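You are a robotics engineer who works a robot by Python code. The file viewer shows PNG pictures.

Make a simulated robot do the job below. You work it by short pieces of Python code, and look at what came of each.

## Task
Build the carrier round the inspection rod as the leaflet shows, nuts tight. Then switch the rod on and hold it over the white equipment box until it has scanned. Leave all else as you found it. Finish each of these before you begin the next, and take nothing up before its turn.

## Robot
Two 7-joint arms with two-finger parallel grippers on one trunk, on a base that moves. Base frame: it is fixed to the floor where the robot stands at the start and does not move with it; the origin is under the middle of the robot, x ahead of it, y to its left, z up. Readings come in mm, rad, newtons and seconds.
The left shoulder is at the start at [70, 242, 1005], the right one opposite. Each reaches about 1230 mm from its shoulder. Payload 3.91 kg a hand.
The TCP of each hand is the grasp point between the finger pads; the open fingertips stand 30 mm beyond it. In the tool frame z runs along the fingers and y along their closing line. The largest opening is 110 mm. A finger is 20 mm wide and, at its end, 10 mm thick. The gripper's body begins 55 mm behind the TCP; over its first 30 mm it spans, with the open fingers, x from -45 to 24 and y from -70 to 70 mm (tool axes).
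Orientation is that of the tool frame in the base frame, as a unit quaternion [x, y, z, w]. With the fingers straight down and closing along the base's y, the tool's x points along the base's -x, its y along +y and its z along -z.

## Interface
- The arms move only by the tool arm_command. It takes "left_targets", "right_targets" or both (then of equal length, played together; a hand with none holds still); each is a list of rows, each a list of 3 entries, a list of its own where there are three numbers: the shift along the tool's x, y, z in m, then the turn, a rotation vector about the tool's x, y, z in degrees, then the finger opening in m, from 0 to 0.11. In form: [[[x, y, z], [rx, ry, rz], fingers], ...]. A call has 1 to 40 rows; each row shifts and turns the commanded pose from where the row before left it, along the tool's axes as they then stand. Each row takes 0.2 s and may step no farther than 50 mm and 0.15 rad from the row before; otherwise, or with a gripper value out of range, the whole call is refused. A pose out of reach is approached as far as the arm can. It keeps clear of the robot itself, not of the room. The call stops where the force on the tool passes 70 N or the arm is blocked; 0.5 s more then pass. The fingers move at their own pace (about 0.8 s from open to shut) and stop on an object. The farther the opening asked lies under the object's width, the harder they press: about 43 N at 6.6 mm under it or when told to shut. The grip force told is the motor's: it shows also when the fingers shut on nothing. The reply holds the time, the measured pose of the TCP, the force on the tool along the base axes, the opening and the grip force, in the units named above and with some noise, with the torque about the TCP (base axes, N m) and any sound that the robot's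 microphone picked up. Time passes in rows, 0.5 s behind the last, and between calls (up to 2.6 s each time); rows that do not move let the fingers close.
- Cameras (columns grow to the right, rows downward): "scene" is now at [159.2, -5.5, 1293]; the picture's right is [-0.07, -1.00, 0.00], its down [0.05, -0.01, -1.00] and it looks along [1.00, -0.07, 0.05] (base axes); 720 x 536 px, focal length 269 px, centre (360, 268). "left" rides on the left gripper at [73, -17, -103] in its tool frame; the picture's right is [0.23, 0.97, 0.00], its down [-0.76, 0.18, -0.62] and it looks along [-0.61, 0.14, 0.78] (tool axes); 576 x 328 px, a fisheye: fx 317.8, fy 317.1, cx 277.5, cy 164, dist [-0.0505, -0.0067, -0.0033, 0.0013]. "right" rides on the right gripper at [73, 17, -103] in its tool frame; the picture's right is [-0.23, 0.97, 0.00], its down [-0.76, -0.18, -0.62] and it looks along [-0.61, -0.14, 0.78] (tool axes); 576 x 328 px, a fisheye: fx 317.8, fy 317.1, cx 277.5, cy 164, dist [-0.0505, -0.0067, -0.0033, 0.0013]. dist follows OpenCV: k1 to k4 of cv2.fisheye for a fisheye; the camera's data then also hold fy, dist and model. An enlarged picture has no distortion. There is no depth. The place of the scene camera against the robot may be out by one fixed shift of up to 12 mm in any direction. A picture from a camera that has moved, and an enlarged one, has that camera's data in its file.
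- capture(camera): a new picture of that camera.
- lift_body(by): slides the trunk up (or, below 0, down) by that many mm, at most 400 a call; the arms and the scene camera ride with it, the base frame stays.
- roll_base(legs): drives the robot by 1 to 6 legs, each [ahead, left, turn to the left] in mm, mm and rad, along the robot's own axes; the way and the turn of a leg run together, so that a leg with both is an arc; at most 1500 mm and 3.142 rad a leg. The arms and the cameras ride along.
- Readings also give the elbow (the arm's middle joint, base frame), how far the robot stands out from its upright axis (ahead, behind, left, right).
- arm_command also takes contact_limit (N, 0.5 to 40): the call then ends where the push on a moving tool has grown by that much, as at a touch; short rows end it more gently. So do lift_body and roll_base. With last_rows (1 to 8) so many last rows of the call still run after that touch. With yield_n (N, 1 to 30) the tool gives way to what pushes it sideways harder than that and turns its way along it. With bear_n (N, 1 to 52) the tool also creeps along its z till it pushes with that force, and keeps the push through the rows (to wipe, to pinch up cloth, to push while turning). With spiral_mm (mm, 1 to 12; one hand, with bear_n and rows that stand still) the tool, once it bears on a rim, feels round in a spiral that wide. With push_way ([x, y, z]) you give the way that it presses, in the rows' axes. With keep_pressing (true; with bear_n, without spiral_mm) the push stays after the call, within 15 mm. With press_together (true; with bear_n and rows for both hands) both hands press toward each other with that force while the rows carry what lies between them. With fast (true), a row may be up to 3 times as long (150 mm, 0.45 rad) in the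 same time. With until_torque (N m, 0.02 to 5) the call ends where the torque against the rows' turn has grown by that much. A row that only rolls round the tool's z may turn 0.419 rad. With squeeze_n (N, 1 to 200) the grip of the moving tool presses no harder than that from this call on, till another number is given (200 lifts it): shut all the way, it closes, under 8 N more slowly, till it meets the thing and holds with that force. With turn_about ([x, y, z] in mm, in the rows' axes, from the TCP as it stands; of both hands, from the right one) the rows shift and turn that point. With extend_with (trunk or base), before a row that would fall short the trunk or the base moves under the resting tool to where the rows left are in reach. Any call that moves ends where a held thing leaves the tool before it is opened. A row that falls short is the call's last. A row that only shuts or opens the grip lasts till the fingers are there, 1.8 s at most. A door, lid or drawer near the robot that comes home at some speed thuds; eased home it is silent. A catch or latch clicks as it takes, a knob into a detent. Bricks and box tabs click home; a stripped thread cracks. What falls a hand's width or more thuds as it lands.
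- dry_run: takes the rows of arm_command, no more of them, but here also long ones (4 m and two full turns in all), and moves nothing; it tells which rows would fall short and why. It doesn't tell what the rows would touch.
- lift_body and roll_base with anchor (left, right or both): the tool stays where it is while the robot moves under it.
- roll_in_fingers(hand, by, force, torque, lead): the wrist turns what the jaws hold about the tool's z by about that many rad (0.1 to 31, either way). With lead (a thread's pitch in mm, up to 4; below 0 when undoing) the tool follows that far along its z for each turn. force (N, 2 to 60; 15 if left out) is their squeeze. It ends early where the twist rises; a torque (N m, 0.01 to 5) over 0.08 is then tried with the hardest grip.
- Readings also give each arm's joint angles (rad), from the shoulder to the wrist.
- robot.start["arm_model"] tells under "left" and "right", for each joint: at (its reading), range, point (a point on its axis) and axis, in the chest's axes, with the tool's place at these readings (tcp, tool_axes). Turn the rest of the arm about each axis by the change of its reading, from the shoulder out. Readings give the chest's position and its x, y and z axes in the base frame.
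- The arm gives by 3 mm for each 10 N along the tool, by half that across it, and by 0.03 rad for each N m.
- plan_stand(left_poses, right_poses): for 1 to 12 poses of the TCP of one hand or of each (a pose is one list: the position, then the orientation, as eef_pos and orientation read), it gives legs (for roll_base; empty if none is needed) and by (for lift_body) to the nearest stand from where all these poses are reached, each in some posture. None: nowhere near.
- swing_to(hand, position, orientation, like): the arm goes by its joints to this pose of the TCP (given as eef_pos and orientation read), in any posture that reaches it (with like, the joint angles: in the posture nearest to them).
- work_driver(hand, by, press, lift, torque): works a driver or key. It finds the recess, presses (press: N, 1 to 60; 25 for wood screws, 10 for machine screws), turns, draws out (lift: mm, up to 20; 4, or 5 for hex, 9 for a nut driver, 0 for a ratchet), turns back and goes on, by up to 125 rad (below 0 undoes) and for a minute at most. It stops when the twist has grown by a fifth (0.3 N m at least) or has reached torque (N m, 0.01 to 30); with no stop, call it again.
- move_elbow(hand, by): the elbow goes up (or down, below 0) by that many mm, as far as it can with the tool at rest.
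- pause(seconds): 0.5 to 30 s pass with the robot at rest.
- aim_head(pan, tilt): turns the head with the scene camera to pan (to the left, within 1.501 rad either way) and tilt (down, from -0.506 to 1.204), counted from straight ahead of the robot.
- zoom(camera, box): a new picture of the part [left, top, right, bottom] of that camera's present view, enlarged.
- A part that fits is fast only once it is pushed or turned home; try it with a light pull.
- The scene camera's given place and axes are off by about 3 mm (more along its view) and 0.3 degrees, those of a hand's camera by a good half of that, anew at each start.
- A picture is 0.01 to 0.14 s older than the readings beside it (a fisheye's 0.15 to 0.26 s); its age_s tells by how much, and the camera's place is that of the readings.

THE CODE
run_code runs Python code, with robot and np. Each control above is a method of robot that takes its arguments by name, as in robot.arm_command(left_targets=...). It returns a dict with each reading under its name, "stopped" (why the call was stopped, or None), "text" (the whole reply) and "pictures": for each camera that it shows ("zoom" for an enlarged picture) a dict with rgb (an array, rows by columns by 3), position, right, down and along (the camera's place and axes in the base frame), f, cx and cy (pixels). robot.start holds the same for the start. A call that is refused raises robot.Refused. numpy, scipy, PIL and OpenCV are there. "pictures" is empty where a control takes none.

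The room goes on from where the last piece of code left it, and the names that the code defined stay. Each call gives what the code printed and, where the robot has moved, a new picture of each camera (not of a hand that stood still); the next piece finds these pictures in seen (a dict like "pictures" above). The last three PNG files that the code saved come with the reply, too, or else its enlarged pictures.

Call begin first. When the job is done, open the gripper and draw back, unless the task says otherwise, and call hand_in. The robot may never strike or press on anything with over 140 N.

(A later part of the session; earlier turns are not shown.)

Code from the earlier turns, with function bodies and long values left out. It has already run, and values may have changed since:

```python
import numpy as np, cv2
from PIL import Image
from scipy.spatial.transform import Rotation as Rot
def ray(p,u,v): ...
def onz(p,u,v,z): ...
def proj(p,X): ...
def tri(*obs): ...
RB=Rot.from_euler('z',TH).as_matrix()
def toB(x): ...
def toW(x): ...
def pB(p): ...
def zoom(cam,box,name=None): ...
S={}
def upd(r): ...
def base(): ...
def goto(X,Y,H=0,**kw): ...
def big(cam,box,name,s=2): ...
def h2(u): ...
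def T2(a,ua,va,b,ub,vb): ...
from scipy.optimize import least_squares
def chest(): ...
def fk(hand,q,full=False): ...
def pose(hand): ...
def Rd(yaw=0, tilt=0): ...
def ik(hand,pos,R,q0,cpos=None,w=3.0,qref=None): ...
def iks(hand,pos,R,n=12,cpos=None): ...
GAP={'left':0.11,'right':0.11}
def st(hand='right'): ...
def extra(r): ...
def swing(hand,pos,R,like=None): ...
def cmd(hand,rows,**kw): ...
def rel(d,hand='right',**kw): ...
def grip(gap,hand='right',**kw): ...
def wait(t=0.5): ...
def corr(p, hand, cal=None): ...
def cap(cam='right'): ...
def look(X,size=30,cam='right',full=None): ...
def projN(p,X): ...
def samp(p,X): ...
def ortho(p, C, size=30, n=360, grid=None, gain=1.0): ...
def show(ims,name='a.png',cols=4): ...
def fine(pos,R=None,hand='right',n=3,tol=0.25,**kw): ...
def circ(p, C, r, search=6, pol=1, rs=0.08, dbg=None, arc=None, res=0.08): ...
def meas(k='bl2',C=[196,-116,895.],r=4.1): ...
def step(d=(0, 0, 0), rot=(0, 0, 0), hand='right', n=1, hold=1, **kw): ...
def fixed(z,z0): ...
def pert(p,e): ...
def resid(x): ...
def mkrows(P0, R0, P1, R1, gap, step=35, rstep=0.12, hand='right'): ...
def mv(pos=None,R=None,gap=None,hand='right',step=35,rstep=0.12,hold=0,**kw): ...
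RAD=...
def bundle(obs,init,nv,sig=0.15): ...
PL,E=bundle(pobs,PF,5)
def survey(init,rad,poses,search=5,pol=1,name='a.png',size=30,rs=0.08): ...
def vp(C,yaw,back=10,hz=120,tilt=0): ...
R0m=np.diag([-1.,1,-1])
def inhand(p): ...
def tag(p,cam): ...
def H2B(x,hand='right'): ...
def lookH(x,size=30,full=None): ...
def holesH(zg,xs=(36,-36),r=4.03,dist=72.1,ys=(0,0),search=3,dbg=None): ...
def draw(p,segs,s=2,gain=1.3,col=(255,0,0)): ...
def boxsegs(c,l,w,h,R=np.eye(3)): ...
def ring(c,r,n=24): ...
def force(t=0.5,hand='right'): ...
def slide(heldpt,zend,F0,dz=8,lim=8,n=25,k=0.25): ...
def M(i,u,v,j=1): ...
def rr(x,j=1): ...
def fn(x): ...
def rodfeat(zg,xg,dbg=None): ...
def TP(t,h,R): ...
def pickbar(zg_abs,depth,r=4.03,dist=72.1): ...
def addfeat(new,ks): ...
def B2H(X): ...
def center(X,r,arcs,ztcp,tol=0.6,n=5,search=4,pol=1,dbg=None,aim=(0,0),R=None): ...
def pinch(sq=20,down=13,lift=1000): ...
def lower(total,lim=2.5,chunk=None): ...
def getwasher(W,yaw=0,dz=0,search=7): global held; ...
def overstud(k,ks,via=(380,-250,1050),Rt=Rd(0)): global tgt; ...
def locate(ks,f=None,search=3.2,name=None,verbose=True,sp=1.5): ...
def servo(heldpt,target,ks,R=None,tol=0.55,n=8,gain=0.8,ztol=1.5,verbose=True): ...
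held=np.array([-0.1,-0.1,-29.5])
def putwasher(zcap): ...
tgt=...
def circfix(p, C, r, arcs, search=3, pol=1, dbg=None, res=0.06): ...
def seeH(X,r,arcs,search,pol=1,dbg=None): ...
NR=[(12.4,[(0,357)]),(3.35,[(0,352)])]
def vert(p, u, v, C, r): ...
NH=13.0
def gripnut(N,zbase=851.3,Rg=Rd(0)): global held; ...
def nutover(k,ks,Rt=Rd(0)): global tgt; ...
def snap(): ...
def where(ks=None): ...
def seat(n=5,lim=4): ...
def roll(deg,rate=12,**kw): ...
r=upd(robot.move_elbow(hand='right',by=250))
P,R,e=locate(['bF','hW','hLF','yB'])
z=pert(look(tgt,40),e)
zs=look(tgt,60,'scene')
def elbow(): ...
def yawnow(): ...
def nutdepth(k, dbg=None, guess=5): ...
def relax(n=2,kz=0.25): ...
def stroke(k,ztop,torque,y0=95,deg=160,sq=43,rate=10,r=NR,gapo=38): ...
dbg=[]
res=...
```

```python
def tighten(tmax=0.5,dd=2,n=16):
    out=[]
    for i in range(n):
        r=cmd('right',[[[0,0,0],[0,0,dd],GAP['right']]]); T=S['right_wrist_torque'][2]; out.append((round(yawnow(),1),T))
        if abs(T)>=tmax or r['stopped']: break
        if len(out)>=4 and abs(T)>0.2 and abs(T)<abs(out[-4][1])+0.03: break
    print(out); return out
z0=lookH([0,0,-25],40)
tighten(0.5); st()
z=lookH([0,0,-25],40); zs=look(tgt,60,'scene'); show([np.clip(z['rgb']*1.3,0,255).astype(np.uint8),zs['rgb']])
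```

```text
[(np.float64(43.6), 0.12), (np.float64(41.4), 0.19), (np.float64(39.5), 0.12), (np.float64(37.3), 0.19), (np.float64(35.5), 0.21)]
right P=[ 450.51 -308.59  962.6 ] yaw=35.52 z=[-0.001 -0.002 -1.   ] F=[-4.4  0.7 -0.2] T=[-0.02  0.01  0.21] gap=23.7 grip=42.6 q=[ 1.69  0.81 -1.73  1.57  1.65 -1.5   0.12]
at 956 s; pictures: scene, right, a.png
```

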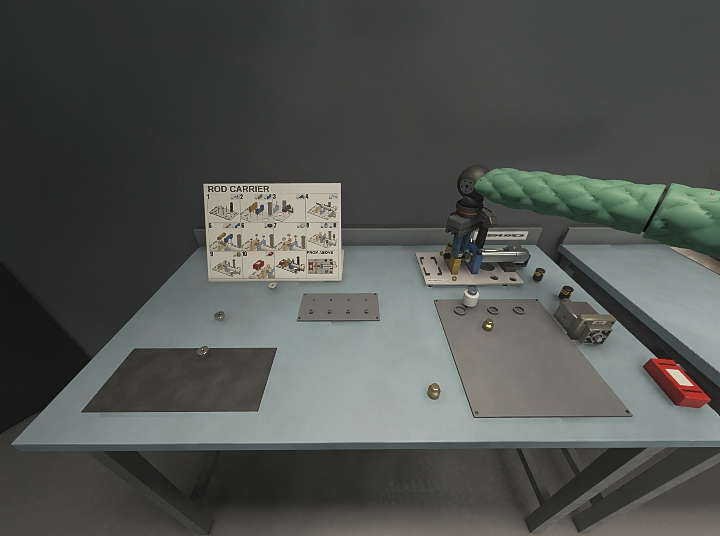

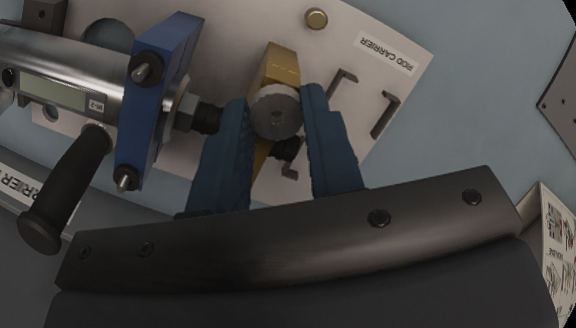

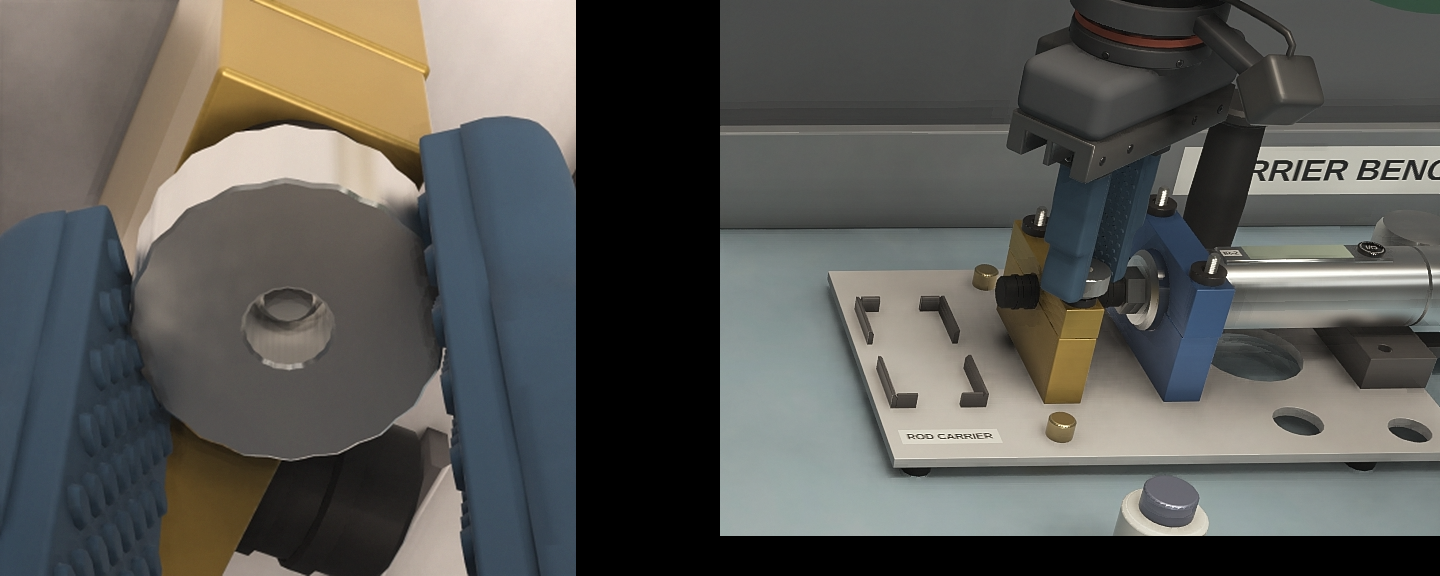

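```python
def tighten(tmax=0.5,dd=5,n=16,ymin=-65):
    out=[]
    for i in range(n):
        r=cmd('right',[[[0,0,0],[0,0,dd],GAP['right']]]); T=S['right_wrist_torque'][2]; out.append((float(round(yawnow(),1)),T))
        if abs(T)>=tmax or r['stopped'] or yawnow()<ymin: break
    print(out); return out
tighten(0.5,5,12); st()
z=lookH([0,0,-25],40); zs=look(tgt,60,'scene'); show([np.clip(z['rgb']*1.3,0,255).astype(np.uint8),zs['rgb']])
```

```text
[(30.5, 0.17), (25.2, 0.19), (20.5, 0.15), (15.6, 0.27), (10.3, 0.2), (5.6, 0.19), (0.6, 0.3), (-4.4, 0.25), (-9.4, 0.18), (-14.5, 0.32), (-19.2, 0.25), (-24.8, 0.13)]
right P=[ 450.31 -308.95  962.5 ] yaw=-24.77 z=[ 0.004 -0.    -1.   ] F=[-1.7 -0.6 -3.4] T=[ 0.05 -0.05  0.13] gap=23.7 grip=42.4 q=[ 1.7   0.82 -1.75  1.58  1.65 -1.48  1.17]
at 962 s; pictures: scene, right, a.png
```

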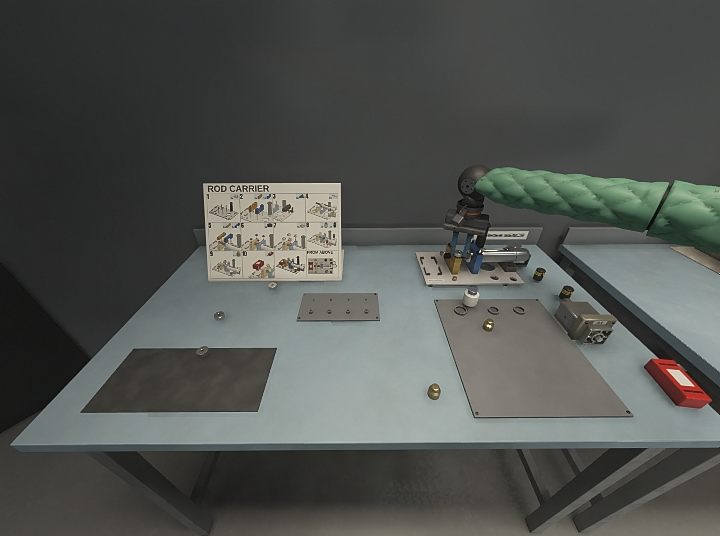

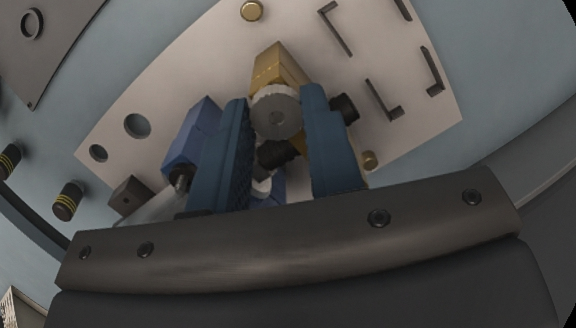

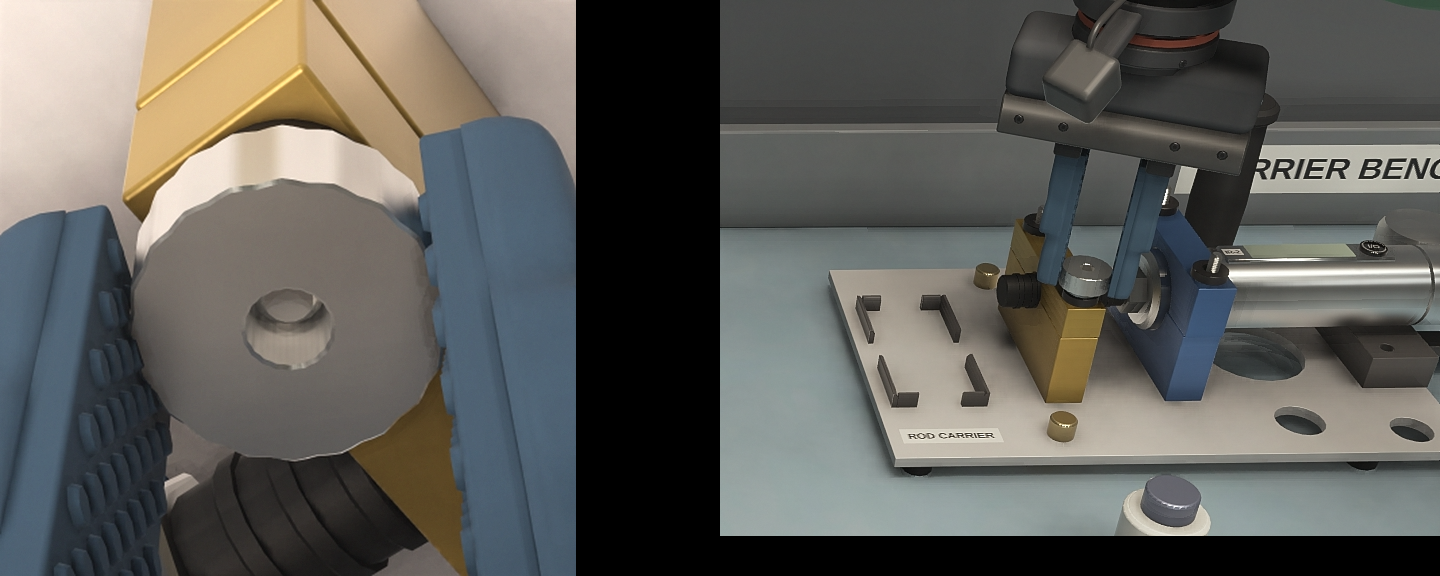

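```python
res,t=stroke('yF',943,0.45,rate=5)
print([k for k in res if k not in S or not k.startswith(('left','right'))]); st()
z=lookH([0,0,-25],40); zs=look(tgt,60,'scene'); show([np.clip(z['rgb']*1.3,0,255).astype(np.uint8),zs['rgb']])
```

```text
>> stopped in row 15 (right hand): the torque grew by the amount asked; the commanded pose is now the measured one
stroke: off [ 0.2 -0.3] F0 [-0.2  0.3  2.1] turned 63 F [1.7 0.7 0.3] Tz -0.01 gap 22.2 elbow 1195.0
['stopped', 'text', 'time', 'trunk travel left (down, up)', 'robot x, y, heading', 'stands out', 'chest position', 'chest axes', 'head pan, tilt', 'stopped in row 15 (right hand)', 'pictures']
right P=[ 451.73 -307.16  964.3 ] yaw=32.07 z=[-0.004  0.001 -1.   ] F=[1.7 0.7 0.3] T=[-0.01 -0.04 -0.01] gap=22.2 grip=43.5 q=[ 1.69  0.81 -1.73  1.57  1.66 -1.5   0.18]
at 973 s; pictures: scene, right, a.png
```

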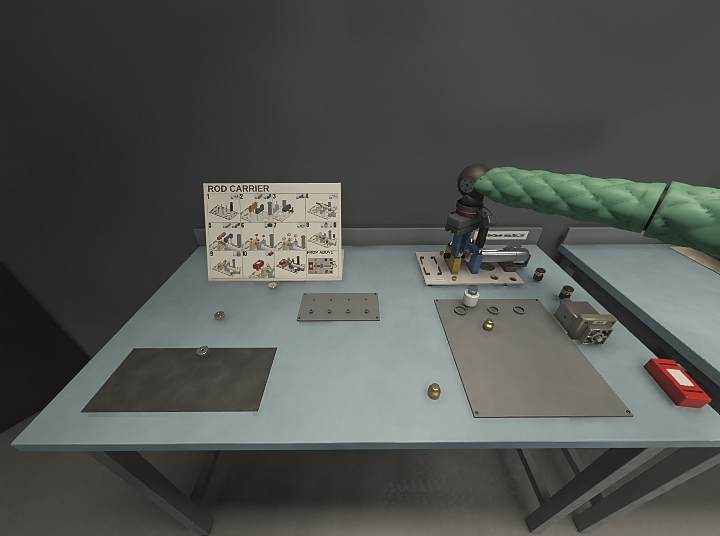

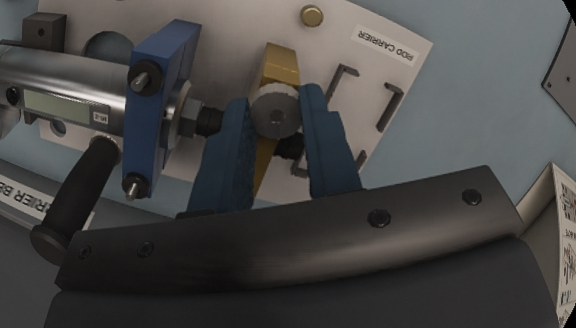

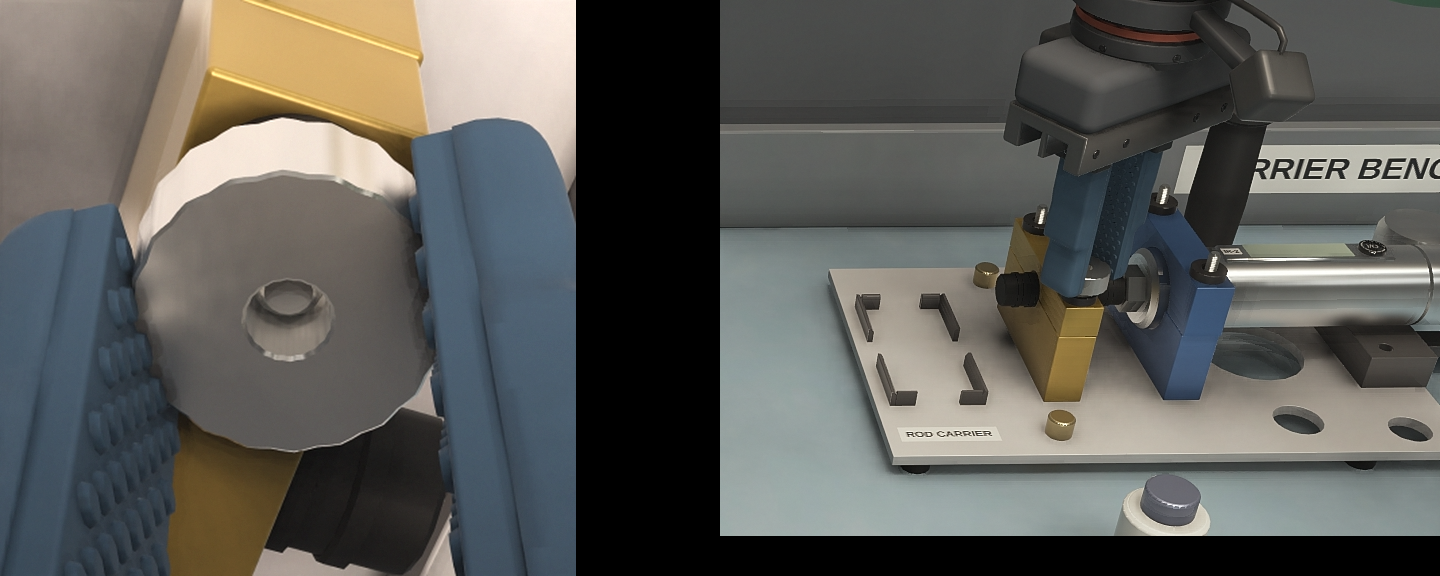

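```python
grip(38); step((0,0,30),n=3); mv([None,None,1045],Rd(0),step=25); mv([330,-100,1050],Rd(0))
def findnut(N,zbase=851.3,Rg=Rd(0)):
    N=np.array([N[0],N[1],zbase+NH]); d=-Rg[:,0]
    mv([N[0]-15*d[0],N[1]-15*d[1],1020],Rg,gap=38); mv(N-15*d+[0,0,75],Rg); wait(0.5); dbg=[]
    h,q=seeH(N,NR,None,9,0,dbg); N[:2]=H2B(h)[:2]; print('nut',N,q); show(dbg,'c.png')
    mv(N+[0,0,42],Rg,step=15); return N
N=findnut([270,369])
if gripnut(N):
    mv([None,None,1040],step=25); mv([350,-100,1060],Rd(0))
    print(nutover('bB',['hLB','brB','yB'])); snap()
```

```text
nut [271.627 371.399 864.3  ] 0.9580864517695078
  seen [ -0.37   1.53 -43.71] 0.94
  seen [ -1.65  -0.68 -20.4 ] 1.01
  seen [ -0.61   0.38 -19.5 ] 1.02
  seen [  0.16   0.42 -19.6 ] 1.04
right P=[270.63 368.85 883.9 ] yaw=-0.16 z=[ 0.002  0.004 -1.   ] F=[0.1 0.2 0.8] T=[0.   0.01 0.03] gap=38.5 grip=0.0 q=[ 1.64 -0.17 -1.78  1.34  1.68 -1.36  1.49]
right P=[271.74 369.9  885.5 ] yaw=-0.00 z=[ 0.007  0.001 -1.   ] F=[ 0.7 -0.6  0.1] T=[-0.02 -0.    0.  ] gap=23.9 grip=25.3 q=[ 1.64 -0.17 -1.79  1.34  1.68 -1.36  1.49]
held [  0.23   -0.13  -20.402] 0.9093134993925147
hLB [0.13 0.75] 10.6 0.038 
brB [1.24 0.73] 5.94 0.087 DROP
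yB [1.09 0.93] 2.13 0.073 
bB [-3.29  0.45] 1.92 0.165 DROP
e [-0.69 -0.86 -0.08 -0.23 -0.2   4.08] n 2
err [  0.68   2.46 -32.4 ] rot [ 0.13  0.16 -0.61] e [-0.63 -0.88 -0.22] n 2
err [-0.27 -0.06 -7.07] rot [ 0.05  0.11 -0.14] e [-0.56 -1.37  0.54] n 2
err [-0.01 -0.05 -2.16] rot [ 0.07  0.1  -0.16] e [-0.75 -1.9  -0.76] n 2
err [-0.22  0.1  -0.1 ] rot [ 0.11  0.13 -0.14] e [-0.44 -0.4  -0.53] n 2
right P=[ 522.81 -372.24  987.  ] yaw=-0.16 z=[ 0.001 -0.002 -1.   ] F=[ 0.3 -0.1 -0.4] T=[-0.02  0.01  0.01] gap=23.9 grip=25.3 q=[ 1.71  0.76 -1.74  1.32  1.68 -1.52  0.54]
True
at 1011 s; pictures: scene, right, b.png, c.png, a.png
```

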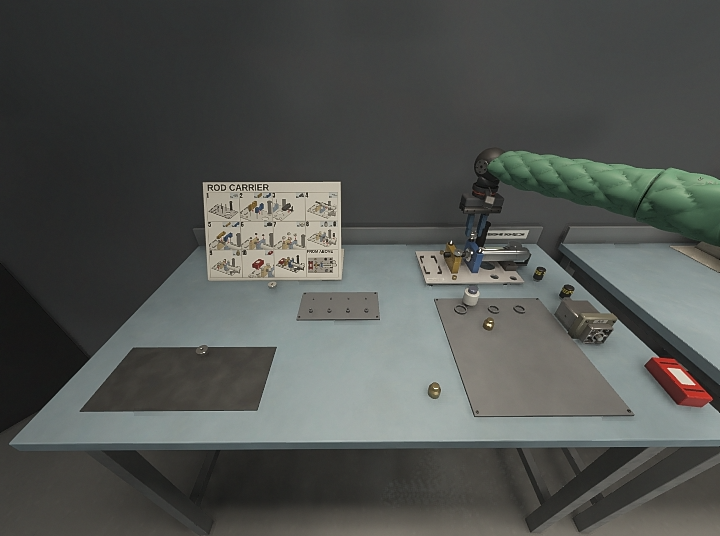

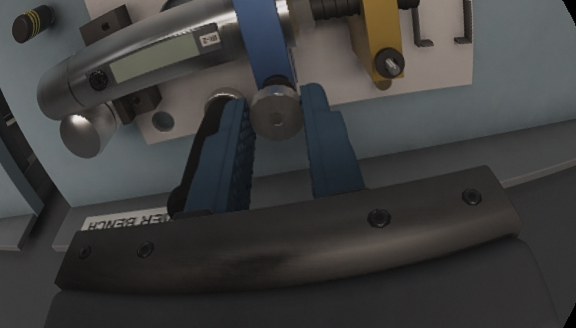

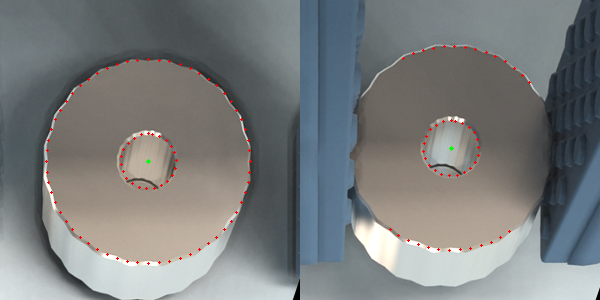

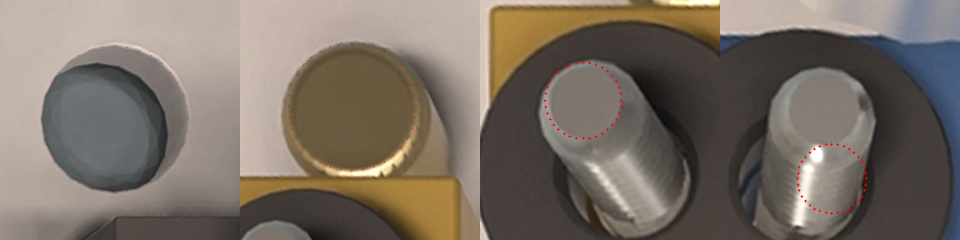

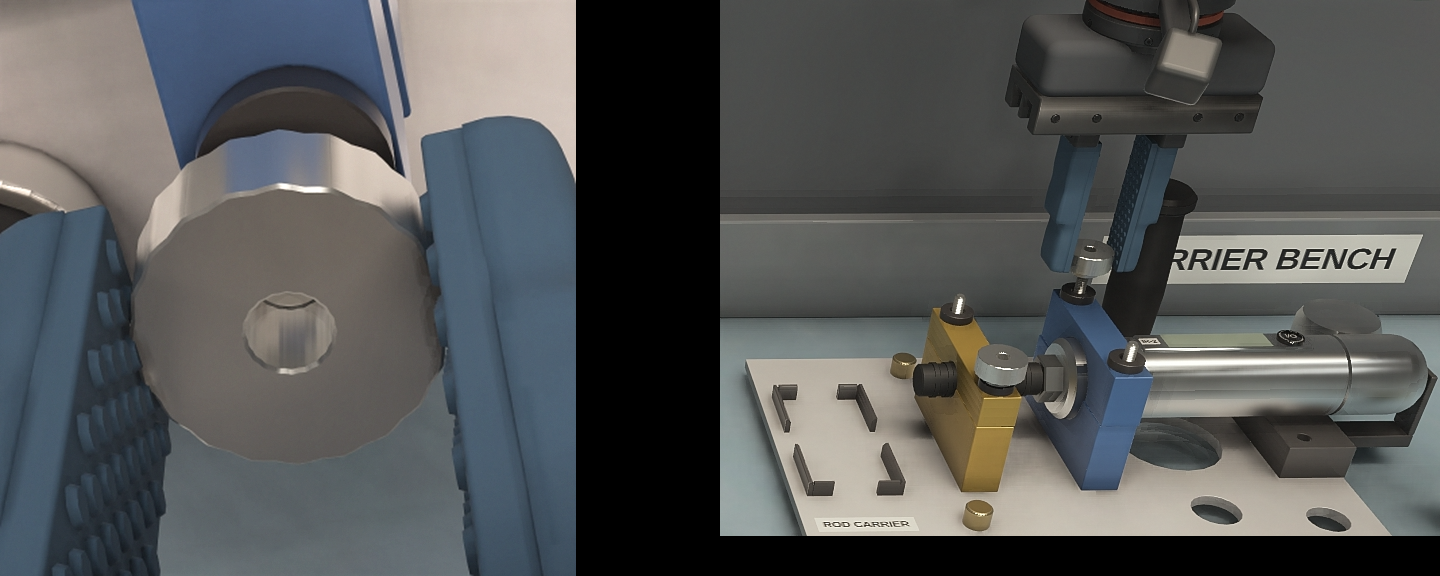

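```python
KS=['hLB','brB','yB']
def startnut():
    lower(9,3); seat(6); x,F=where()
    if x[2]>-1.5: print('not in'); return False
    r=roll(80,rate=8,bear_n=4,until_torque=0.3); relax()
    print('bottom',H2B(held)-tgt)
    r=upd(robot.arm_command(right_targets=[[[0,0,-0.0005],[0,0,0],GAP['right']]]*6,contact_limit=4)); F=force(); print('pull',bool(r['stopped']),F,H2B(held)-tgt)
    return bool(r['stopped'])
print(startnut()); snap()
```

```text
low [ 522.12 -371.03  946.5 ] True [-0.1  0.9 -0.9]
  nut-stud [ 0.26 -0.18 -4.92] F [-0.4  0.3 -1.5] n 2
  low [ 522.12 -371.03  946.5 ] True [-1.2  0.9 -0.9]
  nut-stud [ 0.25 -0.18 -4.91] F [-1.4  0.9 -1.1] n 2
  nut-stud [ 0.19 -0.17 -4.9 ] F [3.3 2.  1.7] n 2
  nut-stud [ 0.2  -0.18 -4.9 ] F [2.1 1.  1.2] n 2
  nut-stud [ 0.19 -0.17 -4.92] F [-0.7 -1.8  2.5] n 2
  nut-stud [ 0.21 -0.19 -4.89] F [-1.4 -0.7  2.7] n 2
  nut-stud [ 0.21 -0.19 -4.89] F [-0.8 -0.9  1. ] n 2
right P=[ 521.94 -370.87  979.7 ] yaw=-80.29 z=[-0.002 -0.002 -1.   ] F=[-1.1 -0.4  3.1] T=[-0.03 -0.03  0.02] gap=23.9 grip=25.3 q=[ 1.68  0.77 -1.69  1.32  1.65 -1.54  1.94]
bottom [-0.505  1.495 -4.677]
pull True [-1.789 -3.556 -0.6  ] [-0.482  1.525 -4.676]
True
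at 1025 s; pictures: scene, right, a.png
```

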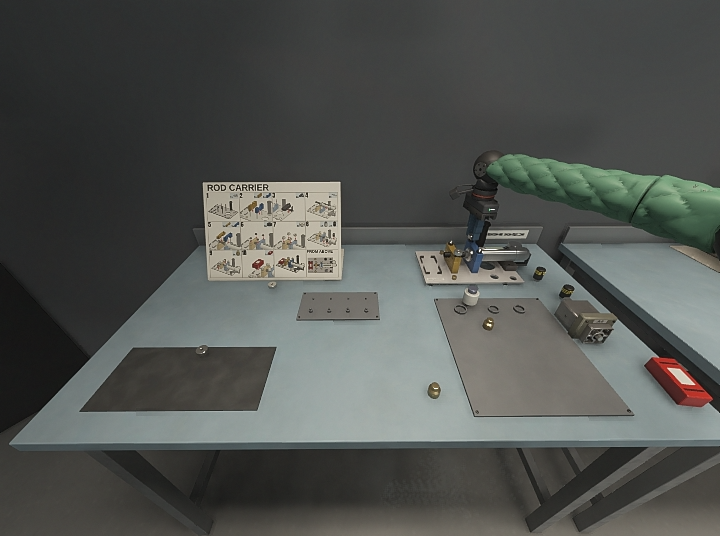

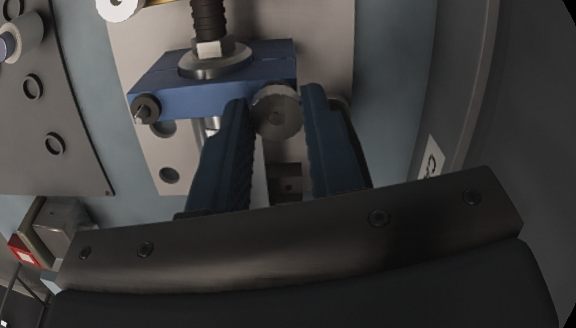

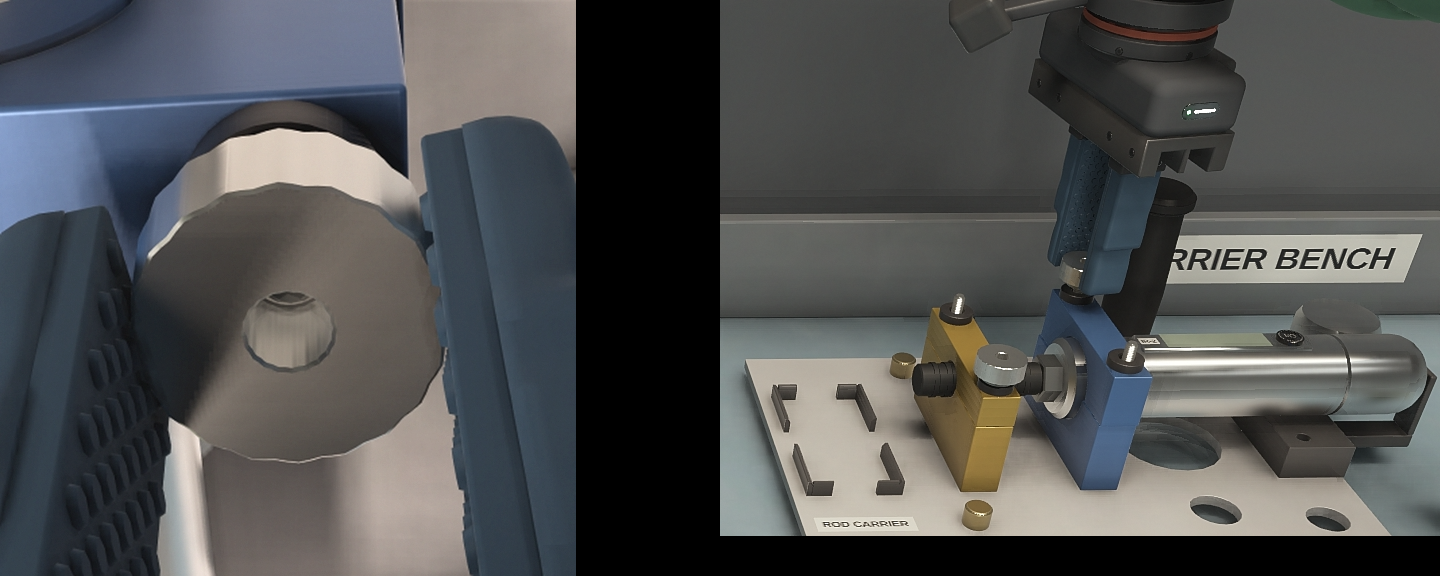

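```python
def rundown(k,ztop,torque=0.45,n=14):
    zmin=PL[k][2]+3.6
    for i in range(n):
        res,t=stroke(k,max(ztop,zmin),torque,rate=10 if ztop>zmin+1.2 else 6); ztop-=t/360
        if res['stopped']: break
    grip(38); mv(PL[k]+[0,0,50],Rd(0)); wait(0.5); dbg=[]; print('depth',nutdepth(k,dbg,4))
    zs=look(PL[k],60,'scene'); show([np.vstack(dbg),zs['rgb']])
rundown('bB',958.9)
```

```text
stroke: off [-1.9  0.1] F0 [-2.  -0.8  0.1] turned 160 F [ 2.8 -3.7  0.8] Tz 0.01 gap 23.6 elbow 1183.0
stroke: off [0.  0.2] F0 [-1.1  0.5  0. ] turned 160 F [-1.1  2.8 -0.3] Tz 0.02 gap 22.0 elbow 1186.0
stroke: off [0.8 0.2] F0 [-1.2 -1.7 -0.1] turned 160 F [-1.5 -5.   0. ] Tz 0.02 gap 23.7 elbow 1189.0
stroke: off [0.1 0.3] F0 [-0.9 -1.4 -0.2] turned 160 F [-4.6  3.  -0.4] Tz 0.0 gap 22.0 elbow 1187.0
stroke: off [-0.5 -0.9] F0 [ 2.3 -1.9  0.1] turned 160 F [-4.3 -2.8  0.8] Tz 0.05 gap 23.9 elbow 1185.0
stroke: off [ 0.4 -0. ] F0 [-0.9 -0.4  0.2] turned 160 F [-0.6  0.3  0.6] Tz 0.04 gap 22.2 elbow 1182.0
stroke: off [-0.1  0.1] F0 [-1.1 -0.4 -0.1] turned 160 F [-1.7 -1.9  0. ] Tz 0.03 gap 23.6 elbow 1186.0
stroke: off [ 0.3 -0.6] F0 [ 0.  -0.2  2.1] turned 160 F [-0.3  2.5  1.6] Tz 0.09 gap 22.1 elbow 1185.0
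stroke: off [ 0.2 -0.8] F0 [ 1.8 -0.3 -0.2] turned 160 F [-3.8  0.4  0.5] Tz 0.29 gap 23.8 elbow 1180.0
  >> stopped in row 12 (right hand): the torque grew by the amount asked; the commanded pose is now the measured one
stroke: off [ 0.1 -0.2] F0 [ 0.4 -0.   0. ] turned 62 F [0.2 1.6 2. ] Tz -0.1 gap 21.9 elbow 1176.0
depth (np.float64(4.1440794065092454), array([ 522.695, -371.618,  954.976]))
at 1161 s; pictures: scene, right, a.png
```

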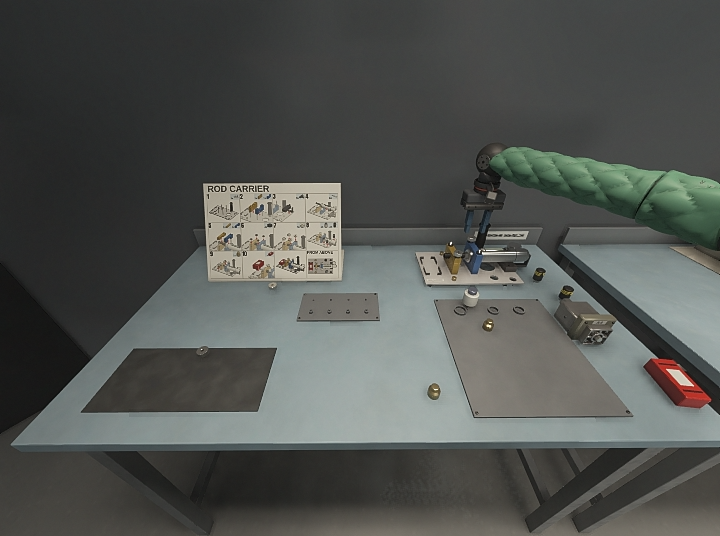

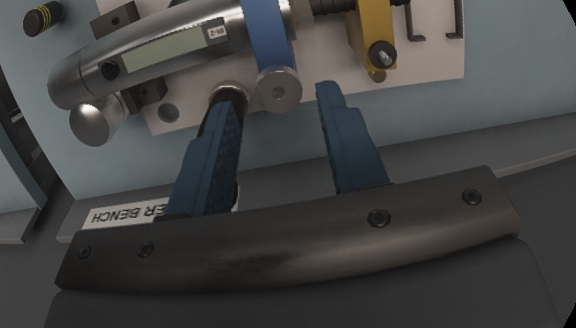

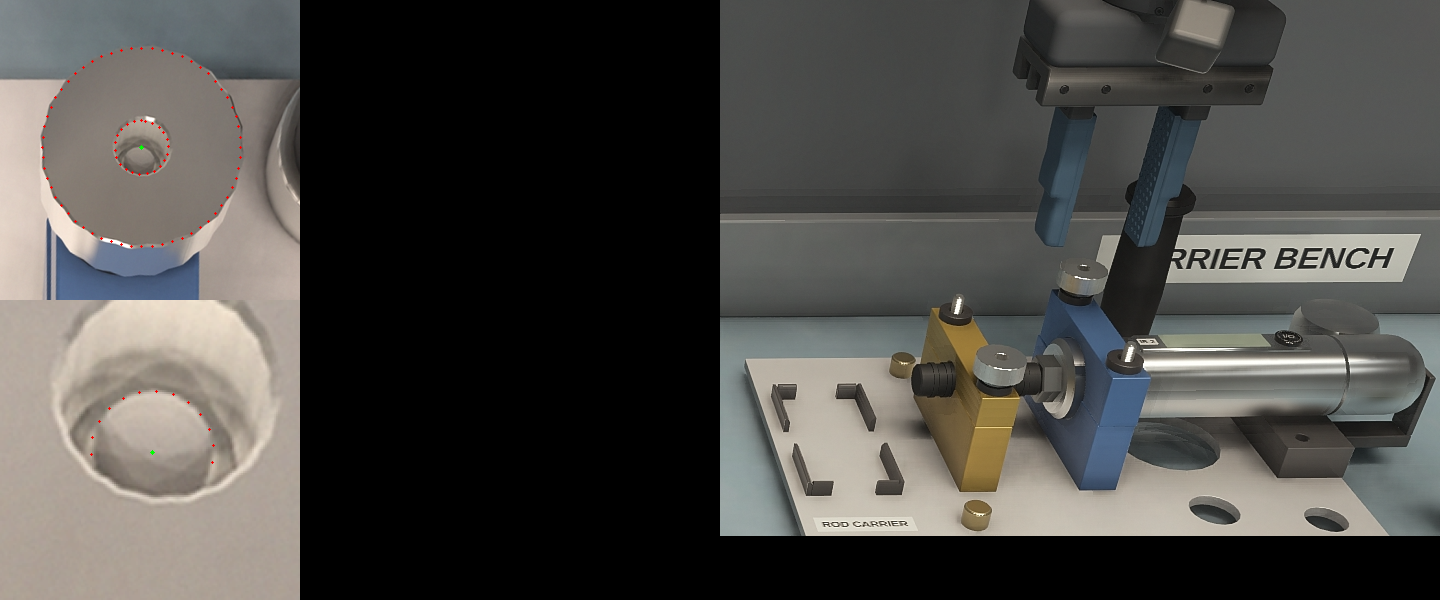

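```python
mv([None,None,1050],Rd(0),step=25); mv([300,-50,1050],Rd(0)); mv([140,330,1020],Rd(0),gap=60)
def surveyfix(C,rings,poses,search=8,pol=0):
    C=np.array(C,float); ob=[];dbg=[]; rm=max(a for a,b in rings)
    for i,(pos,R) in enumerate(poses):
        mv(pos,R); wait(0.6); z=look(C,max(40,rm*3.5)); X,q=circfix(z,C,rings,None,search,pol,dbg); print(X.round(2),round(q,2)); ob.append(('n',i,z,projN(z,X)))
        if i==0: C=X; search=5
    out,E=bundle(ob,{'n':C},len(poses)); print(out['n']); show(dbg,'b.png'); return out['n']
C=[155,333,867]
N=surveyfix(C,NR,[vp(C,0,15,90),vp(C,90,15,90),vp(C,175,15,90)])
mv(N+[0,-75,45],Rd(90,30)); wait(0.5); zn=look(N,40); Image.fromarray(zn['rgb']).save('c.png'); mv(N+[0,0,80],Rd(0))
```

```text
[152.55 332.41 867.  ] 0.37
[157.75 328.85 867.  ] 0.29
[156.34 334.04 867.  ] 0.25
rms 0.019439693771885598
[154.984 332.106 862.305]
at 1186 s; pictures: scene, right, b.png, c.png
```

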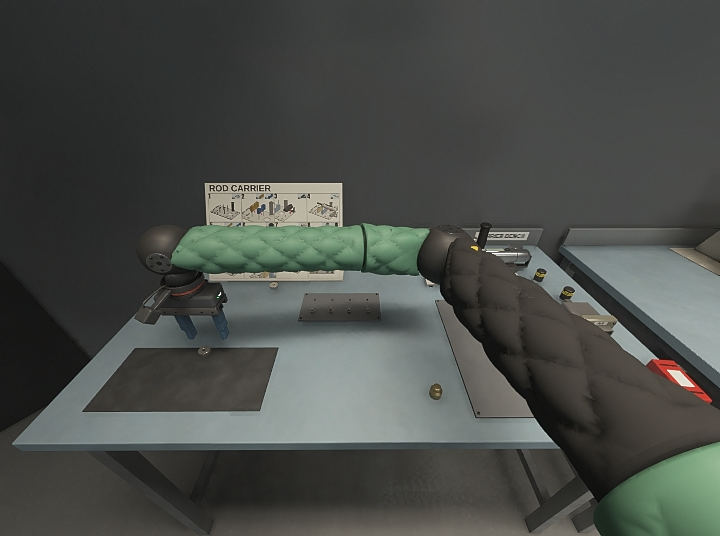

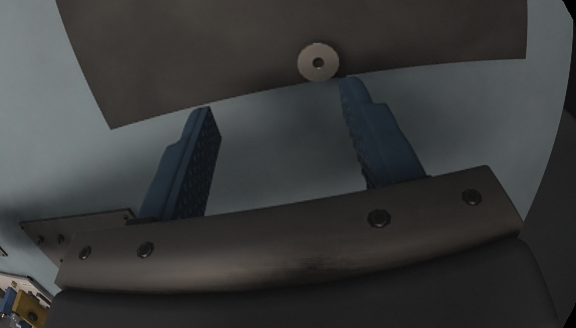

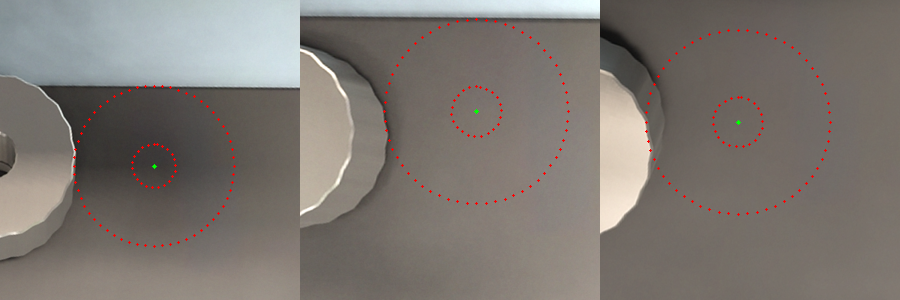

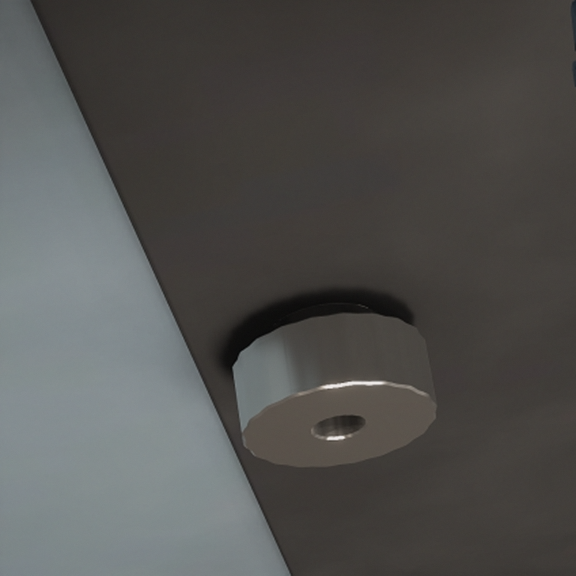

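```python
def fixelbow(z=1200):
    if elbow()[2]<z-50:
        r=upd(robot.move_elbow(hand='right',by=float(z-elbow()[2]))); extra(r)
    print('elbow',elbow())
print(elbow()); fixelbow()
C=[152.5,357,866.5]
N=surveyfix(C,NR,[vp(C,0,15,90),vp(C,90,15,90),vp(C,175,15,90)],search=5); fixelbow()
```

```text
[ 193. -172. 1096.]
elbow [ 191. -167. 1193.]
[153.53 357.88 866.5 ] 0.95
[153.75 357.86 866.5 ] 0.96
[152.28 358.61 866.5 ] 1.21
rms 0.013129657111433726
[153.187 357.973 867.446]
elbow [ 189. -150. 1178.]
at 1196 s; pictures: scene, right, b.png
```

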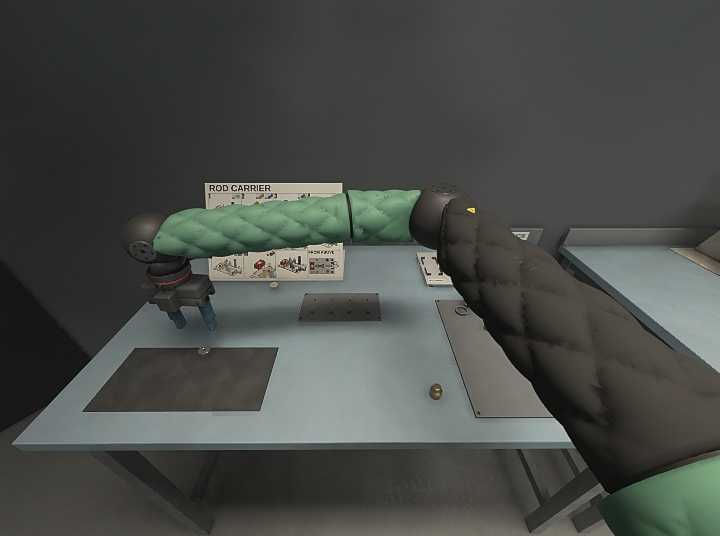

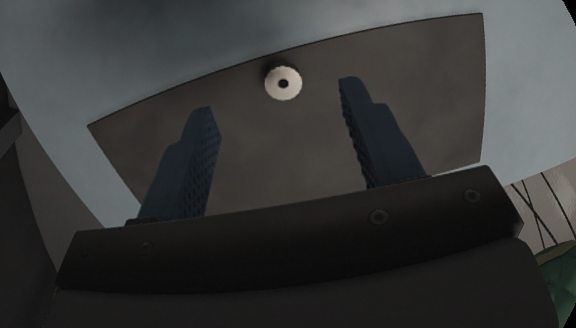

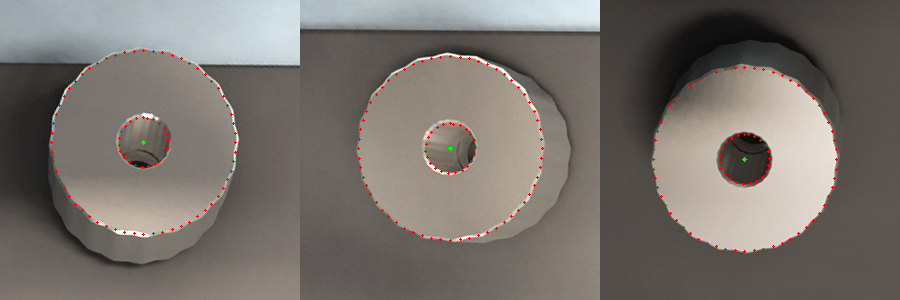

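```python
for k in ('yF','yB','bF','bB'): PL['n'+k]=PL[k]+[0,0,4.0]; RAD['n'+k]=12.4
def locate(ks,f=None,search=3.2,name=None,verbose=True,sp=1.5):
    f=f or cap(); obs=[];dbg=[]
    for k in ks:
        X=PL[k]; uv=projN(f,X)
        if not(10<uv[0]<566 and 8<uv[1]<230):
            if verbose: print(k,'out of view')
            continue
        z=look(X,max(30,RAD[k]*3),full=f)
        if k[0]=='n':
            X2,e=circfix(z,X,NR,None,search,0,dbg); r_=12.4; ok=e>0.62
        else:
            X2,r_,e=circ(z,X,RAD[k],search=search,pol=0 if RAD[k]<8 else 1,rs=0.02,dbg=dbg,res=0.05)
            ok=e<0.085 and abs(r_-RAD[k])<0.25
        if verbose: print(k,(X2-X)[:2].round(2),round(r_,2),round(e,3),'' if ok else 'DROP')
        if ok: obs.append((k,z,projN(z,X2),(X2-X)[:2]))
    if len(obs)>=3:
        med=np.median([o_[3] for o_ in obs],0); obs=[o_ for o_ in obs if np.linalg.norm(o_[3]-med)<1.8]
    elif len(obs)==2 and np.linalg.norm(obs[0][3]-obs[1][3])>2.0: obs=[]
    def fn(e):
        out=[]
        for k,z,uv,_ in obs:
            q=pert(z,e); out+=list((projN(q,PL[k])-uv)*np.linalg.norm(PL[k]-q['position'])/q['f']/0.2)
        out=np.array(out); out=np.sign(out)*np.sqrt(2*(np.sqrt(1+out**2)-1))
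        return np.concatenate([out,e/[sp,sp,0.8,1.0,1.0,3.0]])
    e=least_squares(fn,np.zeros(6)).x; locate.n=len(obs)
    if name and dbg: show(dbg,name,cols=5)
    P=f['toolP']+e[:3]; R=Rot.from_rotvec(e[3:]/1000).as_matrix()@f['toolR']
    if verbose: print('e',e.round(2),'n',len(obs))
    return P,R,e
mv(N+[0,0,80],Rd(85),gap=38); mv(N+[0,0,70],Rd(0)); mv(N+[0,0,42],Rd(0),step=15)
if gripnut(N,854.3):
    mv([None,None,1040],step=25); mv([350,-100,1060],Rd(0)); fixelbow()
    KS=['nbB','hLB','bF']
    print(nutover('yB',KS)); snap()
```

```text
seen [  0.44   0.35 -41.2 ] 1.05
  seen [ -1.04   0.29 -19.8 ] 0.96
  seen [  0.64   0.42 -21.29] 0.84
  seen [ -0.11   0.46 -19.41] 0.97
right P=[153.94 356.76 886.7 ] yaw=-0.00 z=[-0.006 -0.002 -1.   ] F=[ 0.1  0.4 -0.9] T=[ 0.   -0.03  0.01] gap=38.1 grip=0.1 q=[ 1.59 -0.13 -1.72  1.61  1.58 -1.42  1.73]
right P=[154.07 357.24 886.6 ] yaw=-0.00 z=[-0.004 -0.001 -1.   ] F=[ 0.2 -1.   0.1] T=[ 0.02  0.   -0.03] gap=23.9 grip=24.9 q=[ 1.59 -0.13 -1.72  1.61  1.58 -1.41  1.73]
held [  0.2    -0.16  -19.354] 0.9060567960750182
elbow [ 103. -541. 1223.]
nbB [-0.44  0.31] 12.4 1.015 
hLB [-0.88  0.85] 10.56 0.048 
bF out of view
yB [0.14 0.  ] 2.2 0.101 DROP
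e [ 0.25 -0.15  0.48 -0.63 -0.29  1.06] n 2
err [ -0.58  -0.35 -30.2 ] rot [-0.13  0.12 -0.02] e [0.19 0.07 0.4 ] n 2
err [-2.35 -1.46 -6.47] rot [-0.18  0.03 -0.03] e [ 0.15 -0.    0.08] n 3
err [ 0.67 -1.87 -1.27] rot [-0.16  0.11  0.03] e [-0.95  0.41  0.08] n 2
err [ 0.85 -0.11 -0.5 ] rot [-0.06  0.12 -0.08] e [-0.95 -0.62  0.21] n 2
err [-0.73  0.06 -0.71] rot [-0.18  0.14  0.02] e [-0.66 -0.21  0.42] n 2
err [0.13 0.37 0.46] rot [-0.17  0.08 -0.  ] e [-0.   -0.39  0.55] n 2
right P=[ 521.75 -307.53  972.5 ] yaw=0.00 z=[-0.001  0.004 -1.   ] F=[ 0.9 -0.2  0.3] T=[-0.   -0.01  0.01] gap=23.9 grip=25.3 q=[ 1.63  0.71 -1.63  1.35  1.62 -1.55  0.63]
True
at 1229 s; pictures: scene, right, b.png, c.png, a.png
```

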